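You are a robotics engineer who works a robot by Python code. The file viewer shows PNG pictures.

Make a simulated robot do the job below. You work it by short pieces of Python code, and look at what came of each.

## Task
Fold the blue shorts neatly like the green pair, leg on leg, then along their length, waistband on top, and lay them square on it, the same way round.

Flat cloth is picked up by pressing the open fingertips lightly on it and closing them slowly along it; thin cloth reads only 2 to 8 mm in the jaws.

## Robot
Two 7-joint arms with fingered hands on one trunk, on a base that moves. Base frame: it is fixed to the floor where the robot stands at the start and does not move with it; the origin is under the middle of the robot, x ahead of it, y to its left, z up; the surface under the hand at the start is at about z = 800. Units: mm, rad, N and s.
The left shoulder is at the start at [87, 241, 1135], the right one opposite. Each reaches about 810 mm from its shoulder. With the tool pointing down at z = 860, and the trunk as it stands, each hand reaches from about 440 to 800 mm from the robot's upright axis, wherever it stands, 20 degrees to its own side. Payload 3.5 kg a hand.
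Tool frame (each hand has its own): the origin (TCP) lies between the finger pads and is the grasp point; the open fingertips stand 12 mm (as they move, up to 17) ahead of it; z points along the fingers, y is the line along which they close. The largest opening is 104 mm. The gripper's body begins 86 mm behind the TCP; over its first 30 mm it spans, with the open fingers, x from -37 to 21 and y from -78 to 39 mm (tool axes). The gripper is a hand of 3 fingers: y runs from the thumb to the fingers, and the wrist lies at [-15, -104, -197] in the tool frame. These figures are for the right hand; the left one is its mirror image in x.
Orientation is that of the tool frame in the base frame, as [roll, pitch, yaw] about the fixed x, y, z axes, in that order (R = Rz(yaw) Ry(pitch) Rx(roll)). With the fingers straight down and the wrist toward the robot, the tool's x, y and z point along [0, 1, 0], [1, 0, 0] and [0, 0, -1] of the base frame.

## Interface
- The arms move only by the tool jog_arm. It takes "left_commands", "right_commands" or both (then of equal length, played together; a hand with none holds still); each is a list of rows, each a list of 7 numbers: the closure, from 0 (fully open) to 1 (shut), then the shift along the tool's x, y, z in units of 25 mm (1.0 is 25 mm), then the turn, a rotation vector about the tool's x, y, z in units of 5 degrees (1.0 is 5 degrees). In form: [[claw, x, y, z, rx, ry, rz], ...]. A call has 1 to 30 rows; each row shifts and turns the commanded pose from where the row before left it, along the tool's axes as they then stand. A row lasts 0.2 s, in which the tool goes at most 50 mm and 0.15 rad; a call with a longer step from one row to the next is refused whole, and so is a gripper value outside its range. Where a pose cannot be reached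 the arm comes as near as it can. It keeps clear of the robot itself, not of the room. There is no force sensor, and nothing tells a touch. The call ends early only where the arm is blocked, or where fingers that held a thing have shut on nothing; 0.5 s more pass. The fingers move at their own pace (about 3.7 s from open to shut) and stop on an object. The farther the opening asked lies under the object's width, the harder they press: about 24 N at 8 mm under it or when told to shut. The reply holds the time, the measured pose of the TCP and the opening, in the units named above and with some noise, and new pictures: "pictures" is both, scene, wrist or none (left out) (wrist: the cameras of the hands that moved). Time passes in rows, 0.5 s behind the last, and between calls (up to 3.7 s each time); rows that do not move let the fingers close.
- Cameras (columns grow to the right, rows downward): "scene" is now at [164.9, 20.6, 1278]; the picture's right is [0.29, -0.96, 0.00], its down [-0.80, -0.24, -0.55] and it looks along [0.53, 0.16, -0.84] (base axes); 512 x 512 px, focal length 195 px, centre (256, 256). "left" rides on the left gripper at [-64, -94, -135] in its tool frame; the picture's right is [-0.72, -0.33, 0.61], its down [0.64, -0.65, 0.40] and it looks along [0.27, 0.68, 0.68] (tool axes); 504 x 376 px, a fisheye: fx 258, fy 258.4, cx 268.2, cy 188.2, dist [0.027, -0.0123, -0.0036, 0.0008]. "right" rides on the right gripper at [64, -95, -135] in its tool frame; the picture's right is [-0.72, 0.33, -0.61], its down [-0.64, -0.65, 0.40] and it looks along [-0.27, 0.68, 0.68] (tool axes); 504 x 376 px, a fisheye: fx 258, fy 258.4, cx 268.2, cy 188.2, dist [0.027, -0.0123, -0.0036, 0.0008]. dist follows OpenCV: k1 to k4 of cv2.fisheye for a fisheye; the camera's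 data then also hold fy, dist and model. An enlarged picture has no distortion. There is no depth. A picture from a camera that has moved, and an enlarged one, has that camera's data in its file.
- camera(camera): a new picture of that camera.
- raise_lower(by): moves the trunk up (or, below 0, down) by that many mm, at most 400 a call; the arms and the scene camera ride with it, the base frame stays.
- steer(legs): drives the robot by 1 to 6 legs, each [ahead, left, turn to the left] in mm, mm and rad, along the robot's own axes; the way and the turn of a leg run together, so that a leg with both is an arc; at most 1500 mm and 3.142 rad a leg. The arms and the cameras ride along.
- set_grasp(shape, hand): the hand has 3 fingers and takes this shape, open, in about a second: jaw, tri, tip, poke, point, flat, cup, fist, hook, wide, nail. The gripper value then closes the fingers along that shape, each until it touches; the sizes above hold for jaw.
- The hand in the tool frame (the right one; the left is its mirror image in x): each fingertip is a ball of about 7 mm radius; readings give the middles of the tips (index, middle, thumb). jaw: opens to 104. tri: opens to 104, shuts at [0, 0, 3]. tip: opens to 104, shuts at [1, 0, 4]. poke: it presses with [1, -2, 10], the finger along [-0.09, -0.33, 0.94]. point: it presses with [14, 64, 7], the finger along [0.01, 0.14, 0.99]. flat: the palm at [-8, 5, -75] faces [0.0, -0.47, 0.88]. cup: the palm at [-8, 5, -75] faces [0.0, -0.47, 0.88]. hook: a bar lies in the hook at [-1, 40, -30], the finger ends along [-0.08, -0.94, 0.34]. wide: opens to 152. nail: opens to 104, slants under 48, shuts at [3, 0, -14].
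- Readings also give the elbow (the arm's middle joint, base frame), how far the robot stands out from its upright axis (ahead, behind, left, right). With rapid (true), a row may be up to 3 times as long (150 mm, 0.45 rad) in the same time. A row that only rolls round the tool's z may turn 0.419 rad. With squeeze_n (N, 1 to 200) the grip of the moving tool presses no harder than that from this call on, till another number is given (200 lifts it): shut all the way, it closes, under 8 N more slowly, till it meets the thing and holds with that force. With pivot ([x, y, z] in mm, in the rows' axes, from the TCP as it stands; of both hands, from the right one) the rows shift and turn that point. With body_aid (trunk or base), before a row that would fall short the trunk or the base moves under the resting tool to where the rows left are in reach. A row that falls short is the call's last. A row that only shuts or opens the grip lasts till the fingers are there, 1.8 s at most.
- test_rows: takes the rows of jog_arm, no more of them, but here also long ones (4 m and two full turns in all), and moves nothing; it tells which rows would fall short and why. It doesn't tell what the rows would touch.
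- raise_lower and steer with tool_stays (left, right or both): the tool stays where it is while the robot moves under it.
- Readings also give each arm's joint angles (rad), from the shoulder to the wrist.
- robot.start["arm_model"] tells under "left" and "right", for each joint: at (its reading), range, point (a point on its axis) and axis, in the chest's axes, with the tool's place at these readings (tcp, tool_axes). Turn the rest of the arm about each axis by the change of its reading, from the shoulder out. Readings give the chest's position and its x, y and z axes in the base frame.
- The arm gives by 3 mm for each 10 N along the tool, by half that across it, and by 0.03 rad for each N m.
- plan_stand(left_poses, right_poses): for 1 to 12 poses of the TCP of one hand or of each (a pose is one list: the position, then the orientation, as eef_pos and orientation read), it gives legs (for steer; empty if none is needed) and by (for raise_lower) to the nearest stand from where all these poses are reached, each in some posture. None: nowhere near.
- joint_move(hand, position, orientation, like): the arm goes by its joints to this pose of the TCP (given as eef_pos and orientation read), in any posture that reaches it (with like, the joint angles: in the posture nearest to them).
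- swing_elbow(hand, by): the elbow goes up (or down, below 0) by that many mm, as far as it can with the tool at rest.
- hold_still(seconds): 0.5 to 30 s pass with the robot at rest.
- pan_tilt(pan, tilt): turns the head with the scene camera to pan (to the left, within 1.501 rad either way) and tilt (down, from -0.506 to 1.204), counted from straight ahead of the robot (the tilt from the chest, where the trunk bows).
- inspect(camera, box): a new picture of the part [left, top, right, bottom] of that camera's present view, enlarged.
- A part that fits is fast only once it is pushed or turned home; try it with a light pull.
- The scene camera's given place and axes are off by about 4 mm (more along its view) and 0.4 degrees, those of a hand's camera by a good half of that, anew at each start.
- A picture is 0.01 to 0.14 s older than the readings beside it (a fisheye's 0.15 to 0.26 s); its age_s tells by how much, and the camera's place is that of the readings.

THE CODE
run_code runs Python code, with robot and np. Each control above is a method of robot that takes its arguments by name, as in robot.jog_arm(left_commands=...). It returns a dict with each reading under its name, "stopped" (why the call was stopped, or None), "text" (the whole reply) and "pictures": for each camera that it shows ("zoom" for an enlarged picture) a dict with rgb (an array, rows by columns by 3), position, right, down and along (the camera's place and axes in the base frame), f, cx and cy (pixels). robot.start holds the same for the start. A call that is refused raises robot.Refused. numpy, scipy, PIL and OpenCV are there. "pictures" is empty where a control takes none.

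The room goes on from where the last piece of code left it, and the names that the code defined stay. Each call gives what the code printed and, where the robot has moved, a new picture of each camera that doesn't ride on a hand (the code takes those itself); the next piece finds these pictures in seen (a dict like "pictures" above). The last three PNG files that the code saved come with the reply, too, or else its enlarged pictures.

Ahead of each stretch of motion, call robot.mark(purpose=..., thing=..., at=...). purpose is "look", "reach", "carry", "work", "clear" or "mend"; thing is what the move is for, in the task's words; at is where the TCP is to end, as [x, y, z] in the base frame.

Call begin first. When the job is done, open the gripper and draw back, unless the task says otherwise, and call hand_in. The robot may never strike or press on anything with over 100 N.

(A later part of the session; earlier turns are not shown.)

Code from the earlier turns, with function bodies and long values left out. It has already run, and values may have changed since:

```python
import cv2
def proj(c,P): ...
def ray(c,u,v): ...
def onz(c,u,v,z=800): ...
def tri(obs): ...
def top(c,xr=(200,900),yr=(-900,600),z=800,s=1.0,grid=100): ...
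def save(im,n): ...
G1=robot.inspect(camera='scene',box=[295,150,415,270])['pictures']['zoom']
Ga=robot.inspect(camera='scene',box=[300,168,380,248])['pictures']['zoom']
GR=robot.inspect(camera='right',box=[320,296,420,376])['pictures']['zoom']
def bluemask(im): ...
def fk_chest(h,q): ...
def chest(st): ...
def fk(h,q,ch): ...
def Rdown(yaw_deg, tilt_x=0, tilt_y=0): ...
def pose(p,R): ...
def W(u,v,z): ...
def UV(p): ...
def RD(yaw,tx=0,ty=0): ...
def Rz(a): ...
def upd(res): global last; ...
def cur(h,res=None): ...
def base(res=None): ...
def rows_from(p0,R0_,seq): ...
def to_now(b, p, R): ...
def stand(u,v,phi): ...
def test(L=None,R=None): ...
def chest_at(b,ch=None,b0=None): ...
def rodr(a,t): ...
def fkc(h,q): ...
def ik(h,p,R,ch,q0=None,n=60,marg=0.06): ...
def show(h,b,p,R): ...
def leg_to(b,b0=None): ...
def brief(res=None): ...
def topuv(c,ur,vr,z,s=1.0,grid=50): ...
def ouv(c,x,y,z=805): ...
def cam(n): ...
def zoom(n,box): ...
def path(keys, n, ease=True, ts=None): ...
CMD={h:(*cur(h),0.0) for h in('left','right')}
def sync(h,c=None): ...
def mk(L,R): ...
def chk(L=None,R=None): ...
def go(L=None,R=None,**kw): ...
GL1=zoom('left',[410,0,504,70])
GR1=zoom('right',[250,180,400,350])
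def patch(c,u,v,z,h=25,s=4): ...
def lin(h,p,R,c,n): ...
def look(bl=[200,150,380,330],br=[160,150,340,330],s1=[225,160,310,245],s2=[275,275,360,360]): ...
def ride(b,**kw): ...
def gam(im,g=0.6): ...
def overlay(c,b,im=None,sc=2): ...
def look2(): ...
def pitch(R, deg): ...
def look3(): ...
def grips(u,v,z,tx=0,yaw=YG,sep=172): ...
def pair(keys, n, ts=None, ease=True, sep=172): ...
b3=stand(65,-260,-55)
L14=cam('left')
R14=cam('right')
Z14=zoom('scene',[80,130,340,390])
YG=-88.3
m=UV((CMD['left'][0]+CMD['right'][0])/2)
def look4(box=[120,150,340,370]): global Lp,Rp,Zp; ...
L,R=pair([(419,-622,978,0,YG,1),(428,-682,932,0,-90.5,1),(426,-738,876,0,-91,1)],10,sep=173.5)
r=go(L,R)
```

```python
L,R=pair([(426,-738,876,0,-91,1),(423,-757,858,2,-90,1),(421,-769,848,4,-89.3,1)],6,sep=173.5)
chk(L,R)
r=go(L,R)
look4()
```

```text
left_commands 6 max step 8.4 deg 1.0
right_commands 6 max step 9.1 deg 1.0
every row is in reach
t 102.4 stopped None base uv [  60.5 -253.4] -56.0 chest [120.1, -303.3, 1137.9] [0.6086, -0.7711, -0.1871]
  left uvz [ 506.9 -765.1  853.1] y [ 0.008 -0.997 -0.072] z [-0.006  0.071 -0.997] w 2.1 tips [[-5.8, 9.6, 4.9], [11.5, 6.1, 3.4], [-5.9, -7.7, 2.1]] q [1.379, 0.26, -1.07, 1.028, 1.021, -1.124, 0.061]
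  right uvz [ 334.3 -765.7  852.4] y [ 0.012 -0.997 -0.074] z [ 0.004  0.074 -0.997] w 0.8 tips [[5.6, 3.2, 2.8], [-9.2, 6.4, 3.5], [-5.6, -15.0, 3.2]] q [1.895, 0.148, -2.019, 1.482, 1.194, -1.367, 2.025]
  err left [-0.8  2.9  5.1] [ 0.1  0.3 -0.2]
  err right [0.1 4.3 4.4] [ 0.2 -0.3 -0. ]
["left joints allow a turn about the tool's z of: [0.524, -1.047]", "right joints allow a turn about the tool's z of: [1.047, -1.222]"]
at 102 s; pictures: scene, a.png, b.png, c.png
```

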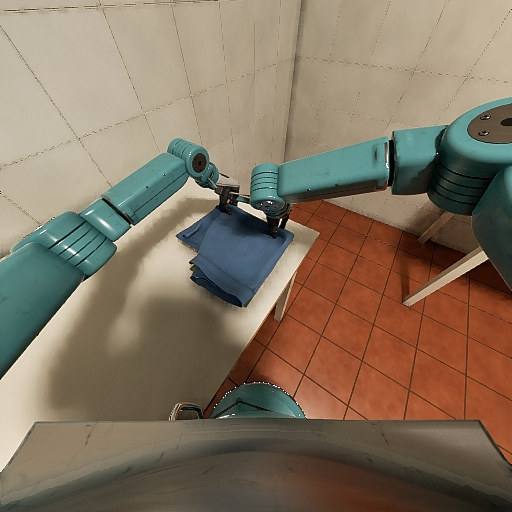

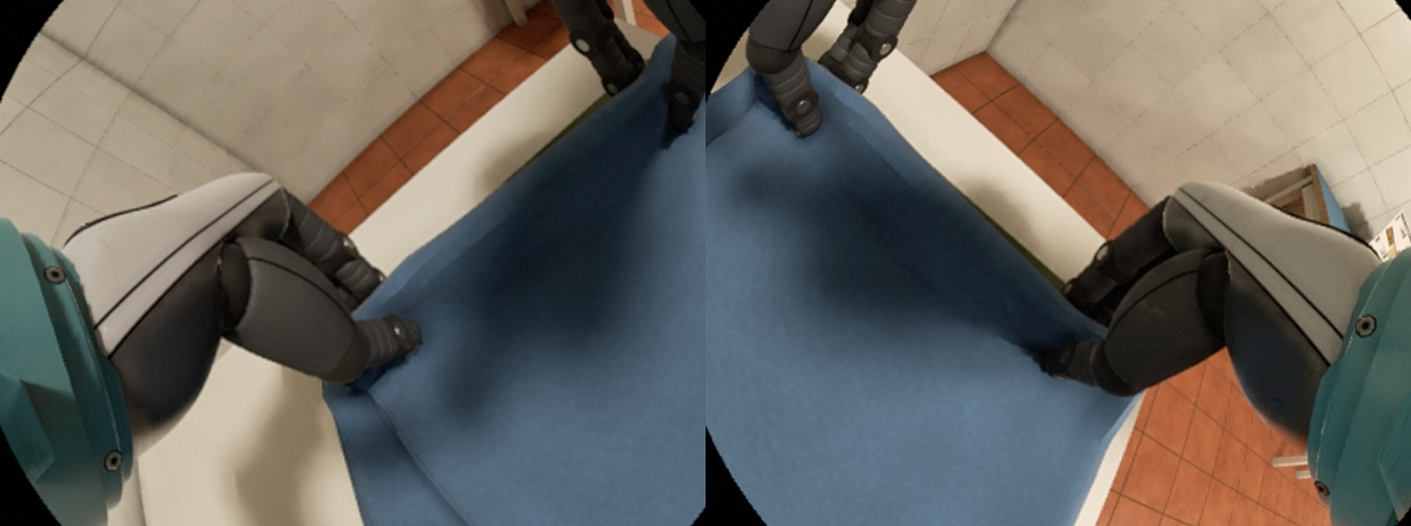

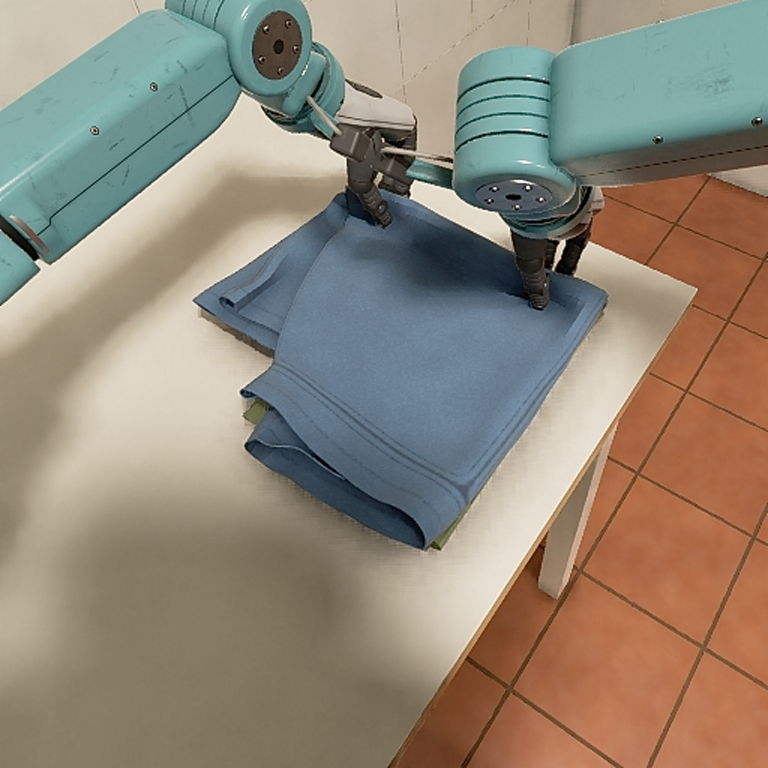

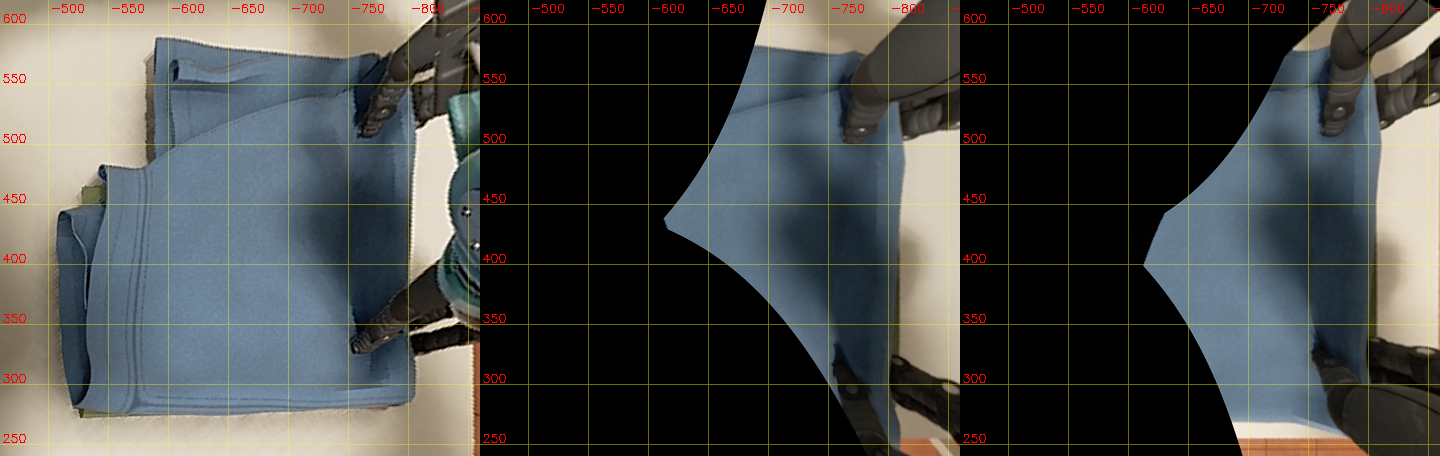

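```python
robot.mark(purpose='clear',thing='folded blue shorts',at=[float(x) for x in W(334,-790,895)])
L,R=pair([(421,-769,848,4,-89.3,1),(421,-769,855,3,-89.3,0.93),(421,-788,858,1,-89.3,0.55)],9,ts=[0,0.2,1],ease=False,sep=173.5)
chk(L,R)
r=go(L,R)
look4()
```

```text
left_commands 9 max step 4.8 deg 0.6
right_commands 9 max step 4.8 deg 0.6
every row is in reach
t 104.9 stopped None base uv [  60.5 -253.4] -56.0 chest [120.5, -304.6, 1138.2] [0.6084, -0.771, -0.188]
  left uvz [ 507.3 -784.8  859.4] y [ 0.018 -1.    -0.014] z [-0.002  0.014 -1.   ] w 45.4 tips [[-5.5, 29.8, 3.8], [11.3, 31.4, 4.0], [1.4, -30.3, 2.7]] q [1.386, 0.232, -1.056, 0.986, 1.002, -1.063, 0.052]
  right uvz [ 334.4 -787.3  859.3] y [ 0.012 -1.    -0.016] z [ 0.004  0.016 -1.   ] w 46.4 tips [[5.9, 30.0, 3.9], [-11.4, 29.9, 3.8], [-0.1, -32.4, 3.3]] q [1.916, 0.145, -2.051, 1.461, 1.168, -1.356, 2.018]
  err left [-0.5  2.2  1.4] [-0.2  0.1  0.3]
  err right [0.2 1.8 1.3] [-0.1 -0.2 -0. ]
["left joints allow a turn about the tool's z of: [0.524, -1.047]", "right joints allow a turn about the tool's z of: [1.047, -1.222]"]
at 105 s; pictures: scene, a.png, b.png, c.png
```

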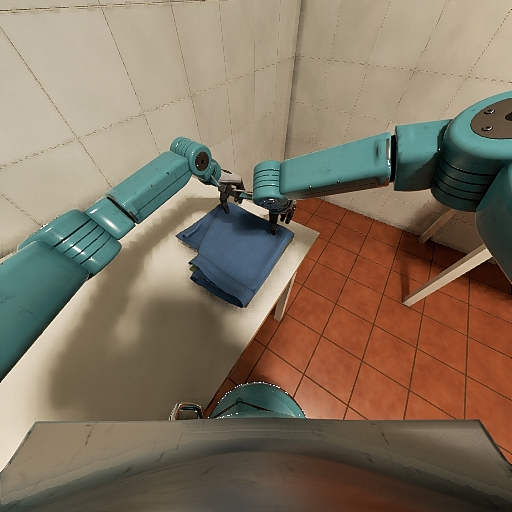

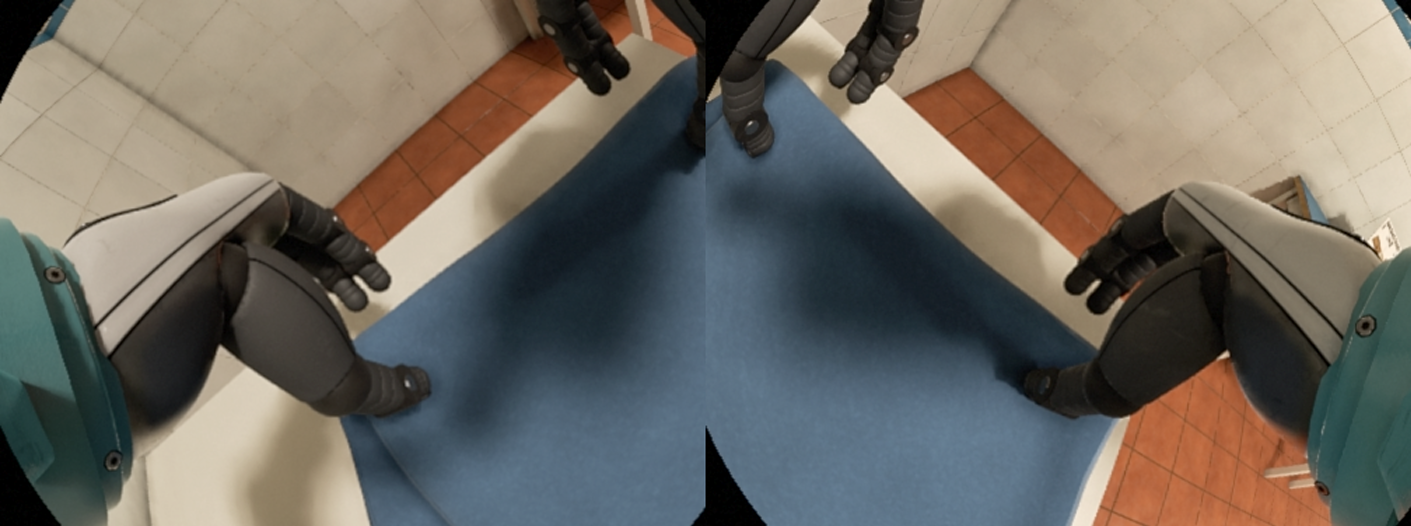

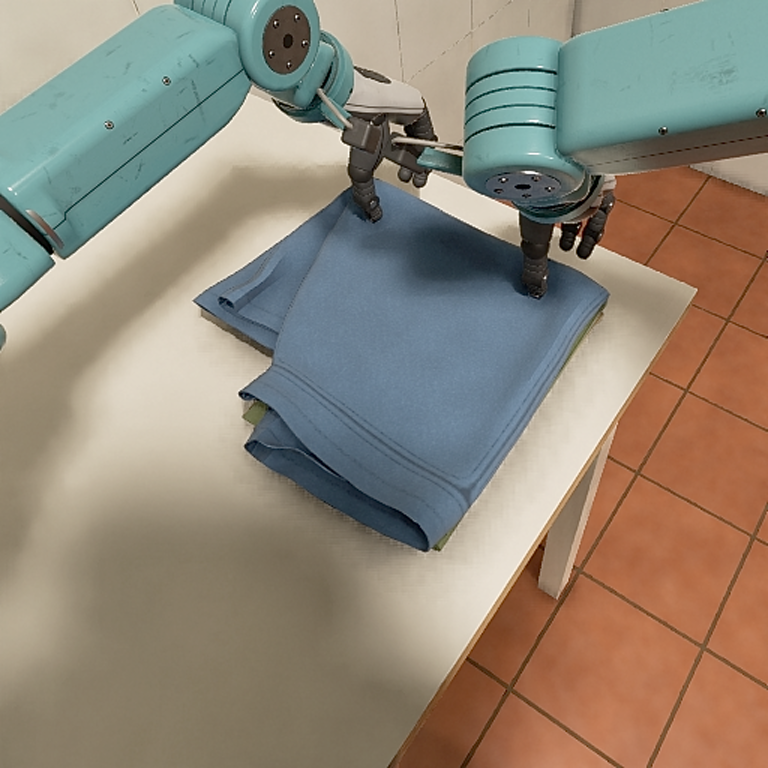

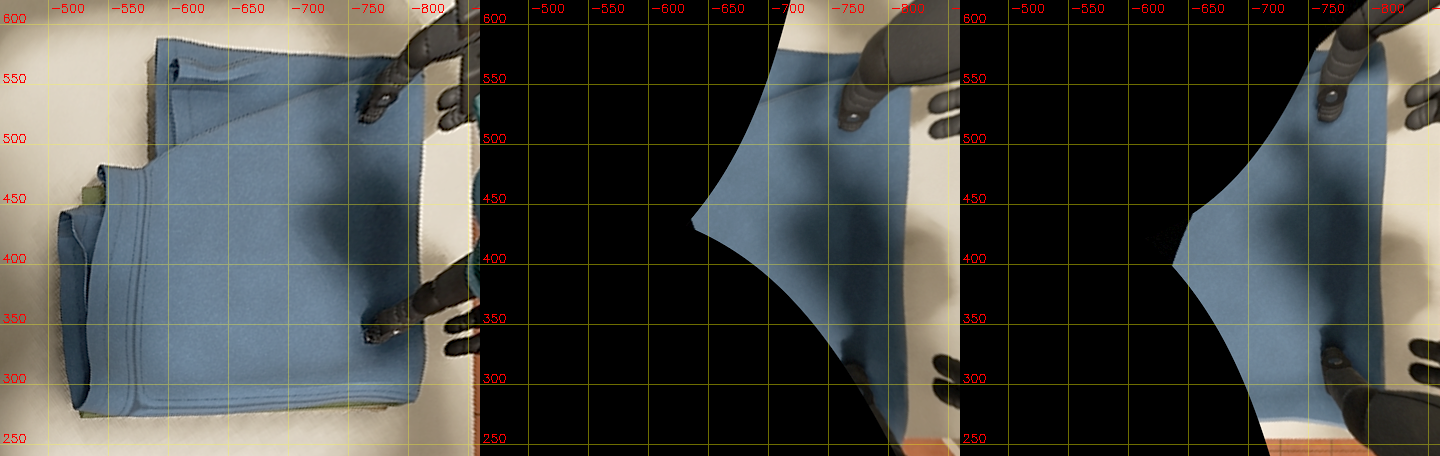

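```python
robot.mark(purpose='clear',thing='folded blue shorts',at=[float(x) for x in W(300,-560,1010)])
L=path([CMD['left'],(W(510,-775,910),RD(-89),0.45),(W(560,-620,985),RD(-89),0.2),(W(575,-500,1000),RD(-89),0.0)],14)
R=path([CMD['right'],(W(332,-778,910),RD(-89),0.45),(W(260,-680,985),RD(-80),0.2),(W(200,-620,1000),RD(-70),0.0)],14)
chk(L,R)
t=robot.test_rows(**mk(L,R))['text']
if 'every row is in reach' in t:
    r=go(L,R)
    look4([160,180,320,340])
```

```text
left_commands 14 max step 37.0 deg 0.4
right_commands 14 max step 28.9 deg 2.5
every row is in reach
t 108.1 stopped None base uv [  60.5 -253.4] -56.0 chest [120.8, -305.0, 1137.0] [0.6083, -0.7708, -0.1893]
  left uvz [ 574.5 -497.6 1000.8] y [ 0.018 -1.     0.004] z [-0.002 -0.004 -1.   ] w 95.8 tips [[-6.4, 59.1, 3.0], [10.3, 58.9, 3.8], [-0.4, -60.0, 1.3]] q [1.246, 1.232, -0.733, 2.059, 1.471, -1.312, 0.176]
  right uvz [ 199.3 -618.  1000.5] y [ 0.342 -0.94   0.004] z [-0.002 -0.004 -1.   ] w 98.6 tips [[5.8, 59.3, 2.5], [-11.5, 57.7, 4.5], [0.4, -58.5, 1.8]] q [2.337, 0.407, -1.773, 2.435, 1.433, -1.6, 2.238]
  err left [-0.5  2.4  0.8] [-0.2  0.1  0. ]
  err right [-0.7  2.   0.5] [-0.3  0.1 -0. ]
["left joints allow a turn about the tool's z of: [2.967, -2.967]", "right joints allow a turn about the tool's z of: [1.92, -0.349]"]
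at 109 s; pictures: scene, a.png, b.png, c.png
```

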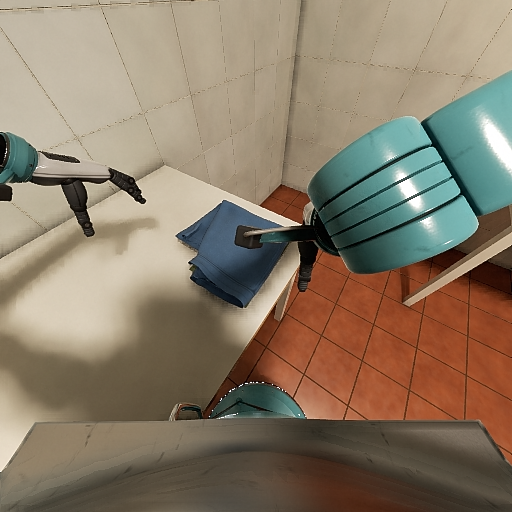

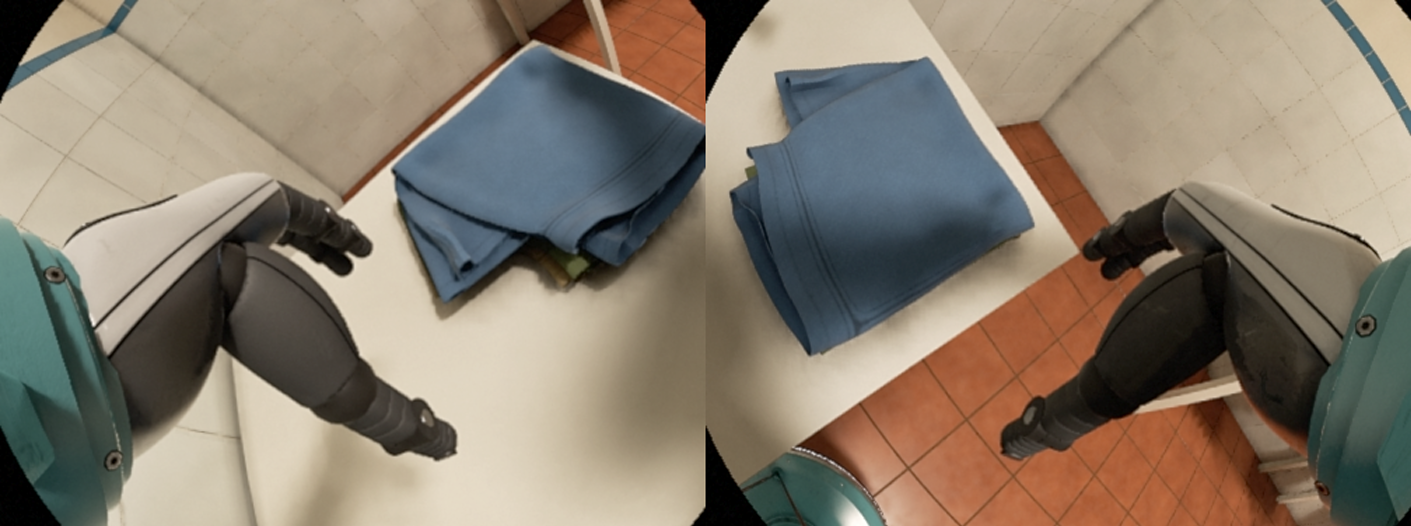

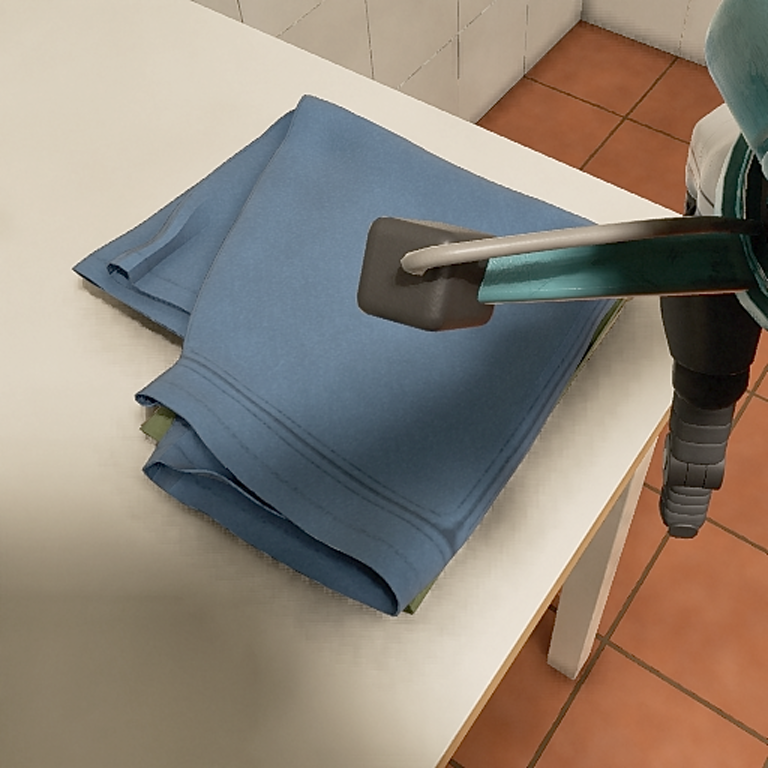

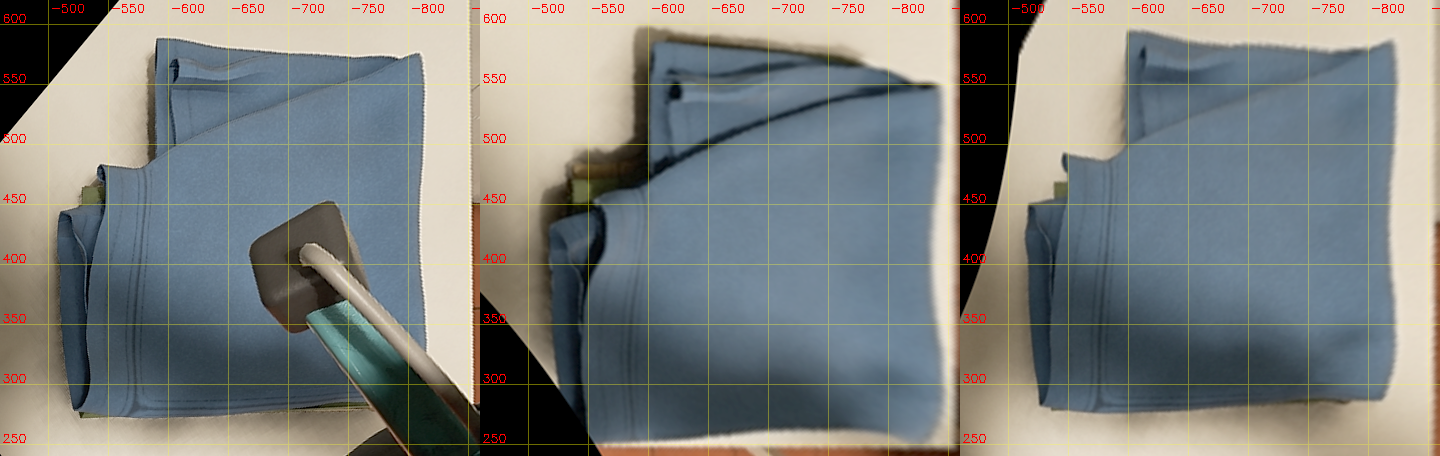

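```python
FL=zoom('left',[270,10,504,244]);FR=zoom('right',[5,25,245,265])
save(cv2.resize(gam(FL['rgb'],.7),None,fx=1.8,fy=1.8,interpolation=cv2.INTER_CUBIC),'a.png')
save(cv2.resize(gam(FR['rgb'],.7),None,fx=1.8,fy=1.8,interpolation=cv2.INTER_CUBIC),'b.png')
FW=zoom('left',[370,110,504,230]);FS=zoom('scene',[178,240,258,320])
save(np.hstack([cv2.resize(gam(x['rgb'],.6),(700,700),interpolation=cv2.INTER_CUBIC) for x in (FW,FS)]),'c.png')
```

```text
at 111 s; pictures: a.png, b.png, c.png
```

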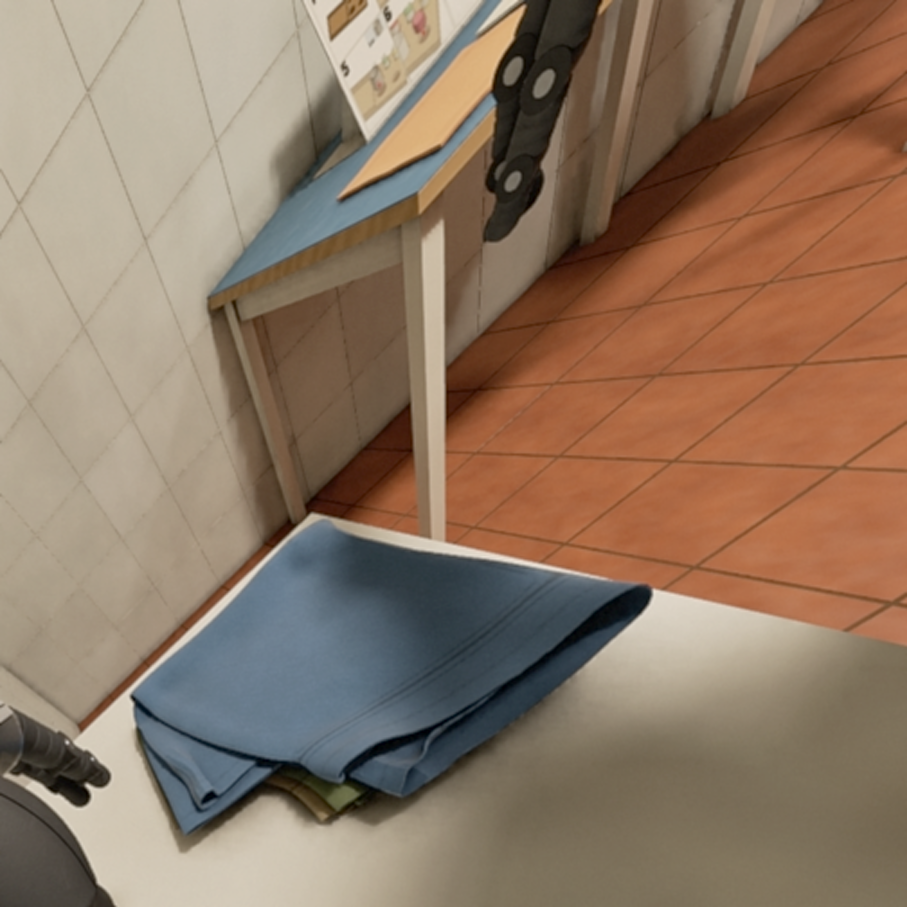

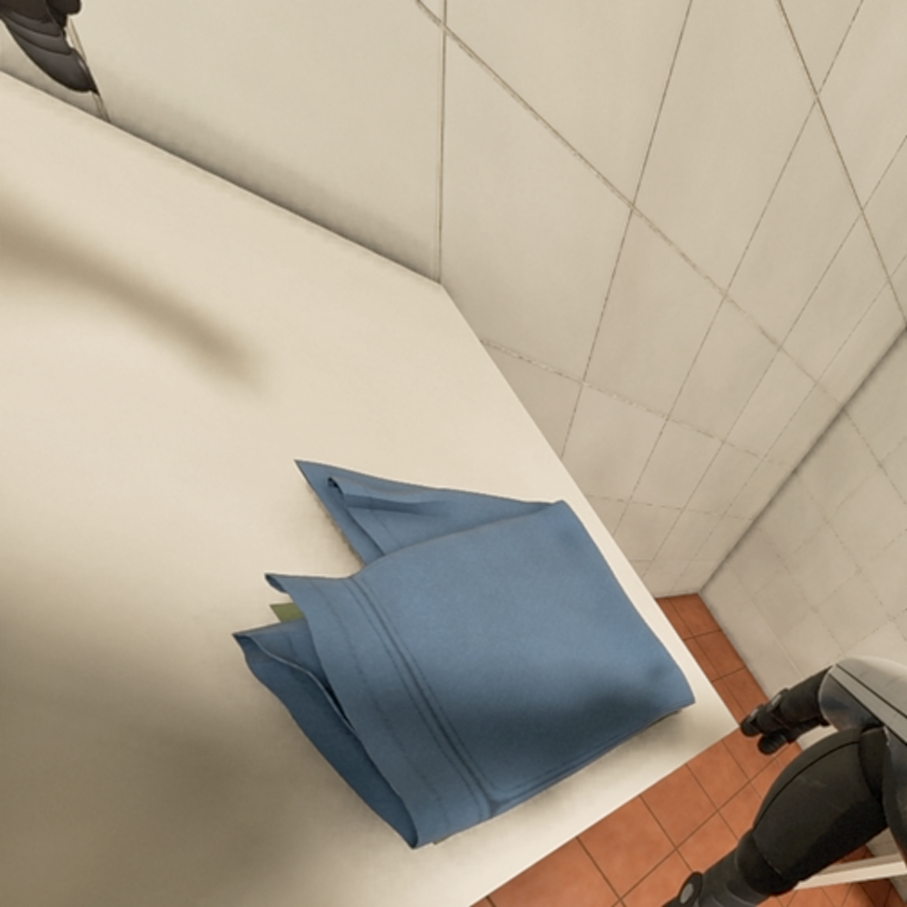

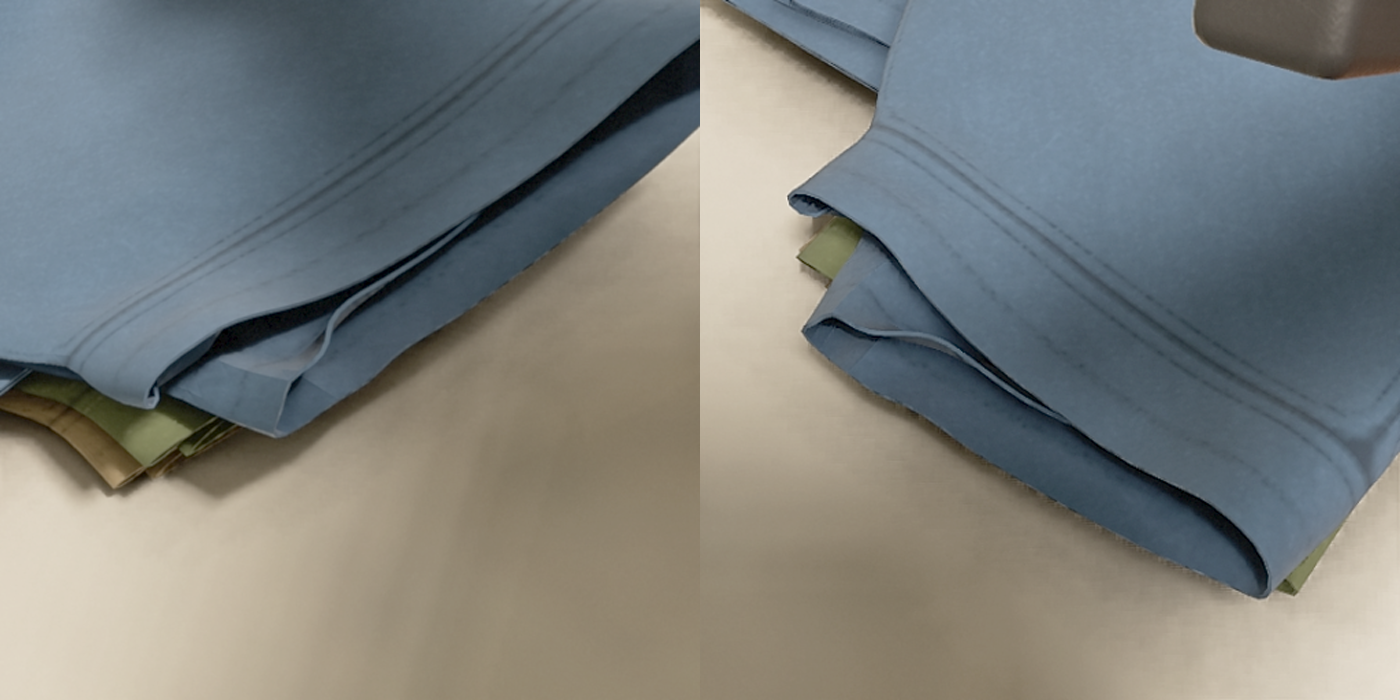

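```python
k=1.8
pts={'fold far':((134,697),(563,503)),'fold near':((322,520),(693,703)),'hem bottom corner':((187,833),(296,461)),'hem top corner':((200,806),(330,480)),
'waist top corner':((342,780),(266,576)),'waist lower corner':((402,797),(233,635)),'waist centre fold':((651,592),(414,847)),'green waist corner':((336,811),(271,606))}
for n,(a,b) in pts.items():
    P,e=tri([(FL,a[0]/k,a[1]/k),(FR,b[0]/k,b[1]/k)]);print(n,UV(P).round(),np.round(e,1))
# green pair before, from earlier views
print('green fold far ',UV(tri([(GL1,200*504/640,357*504/640),(GR,345,262),(R14,*proj(R14,W(559,-811,822)))])[0]).round())
print('green fold near',UV(tri([(L14,*proj(L14,W(277,-819,822))),(R14,*proj(R14,W(285,-811,822))),(GR1,(1061-640)*504/640,423*504/640)])[0]).round())
print('green waist corner',UV(tri([(GL1,286*504/640,488*504/640),(GR,115,279),(GR1,(746-640)*504/640,176*504/640)])[0]).round())
print('green hem upper',UV(tri([(GL1,136*504/640,495*504/640),(GR,177,137),(G1,*proj(G1,onz(Ga,60,131.5,815)))])[0]).round())
for z in (815,822): print('green waist near',ouv(GR1,(800-640)*504/640,533*504/640,z).round())
```

```text
fold far [ 542. -781.  863.] [0.8 0.8]
fold near [ 282. -780.  859.] [2.1 2.1]
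hem bottom corner [ 579. -595.  840.] [0.3 0.3]
hem top corner [ 553. -604.  850.] [0.4 0.4]
waist top corner [ 459. -539.  864.] [1.8 1.8]
waist lower corner [ 438. -514.  842.] [1.8 1.8]
waist centre fold [ 278. -525.  857.] [0.1 0.1]
green waist corner [ 471. -539.  823.] [0. 0.]
green fold far  [ 560. -810.  822.]
green fold near [ 282. -816.  819.]
green waist corner [ 472. -533.  826.]
green hem upper [ 583. -623.  806.]
green waist near [ 281. -540.  815.]
green waist near [ 282. -534.  822.]
at 111 s; pictures: none, as the robot has not moved
```

Request:
hand_in()

```text
Handed in.
```

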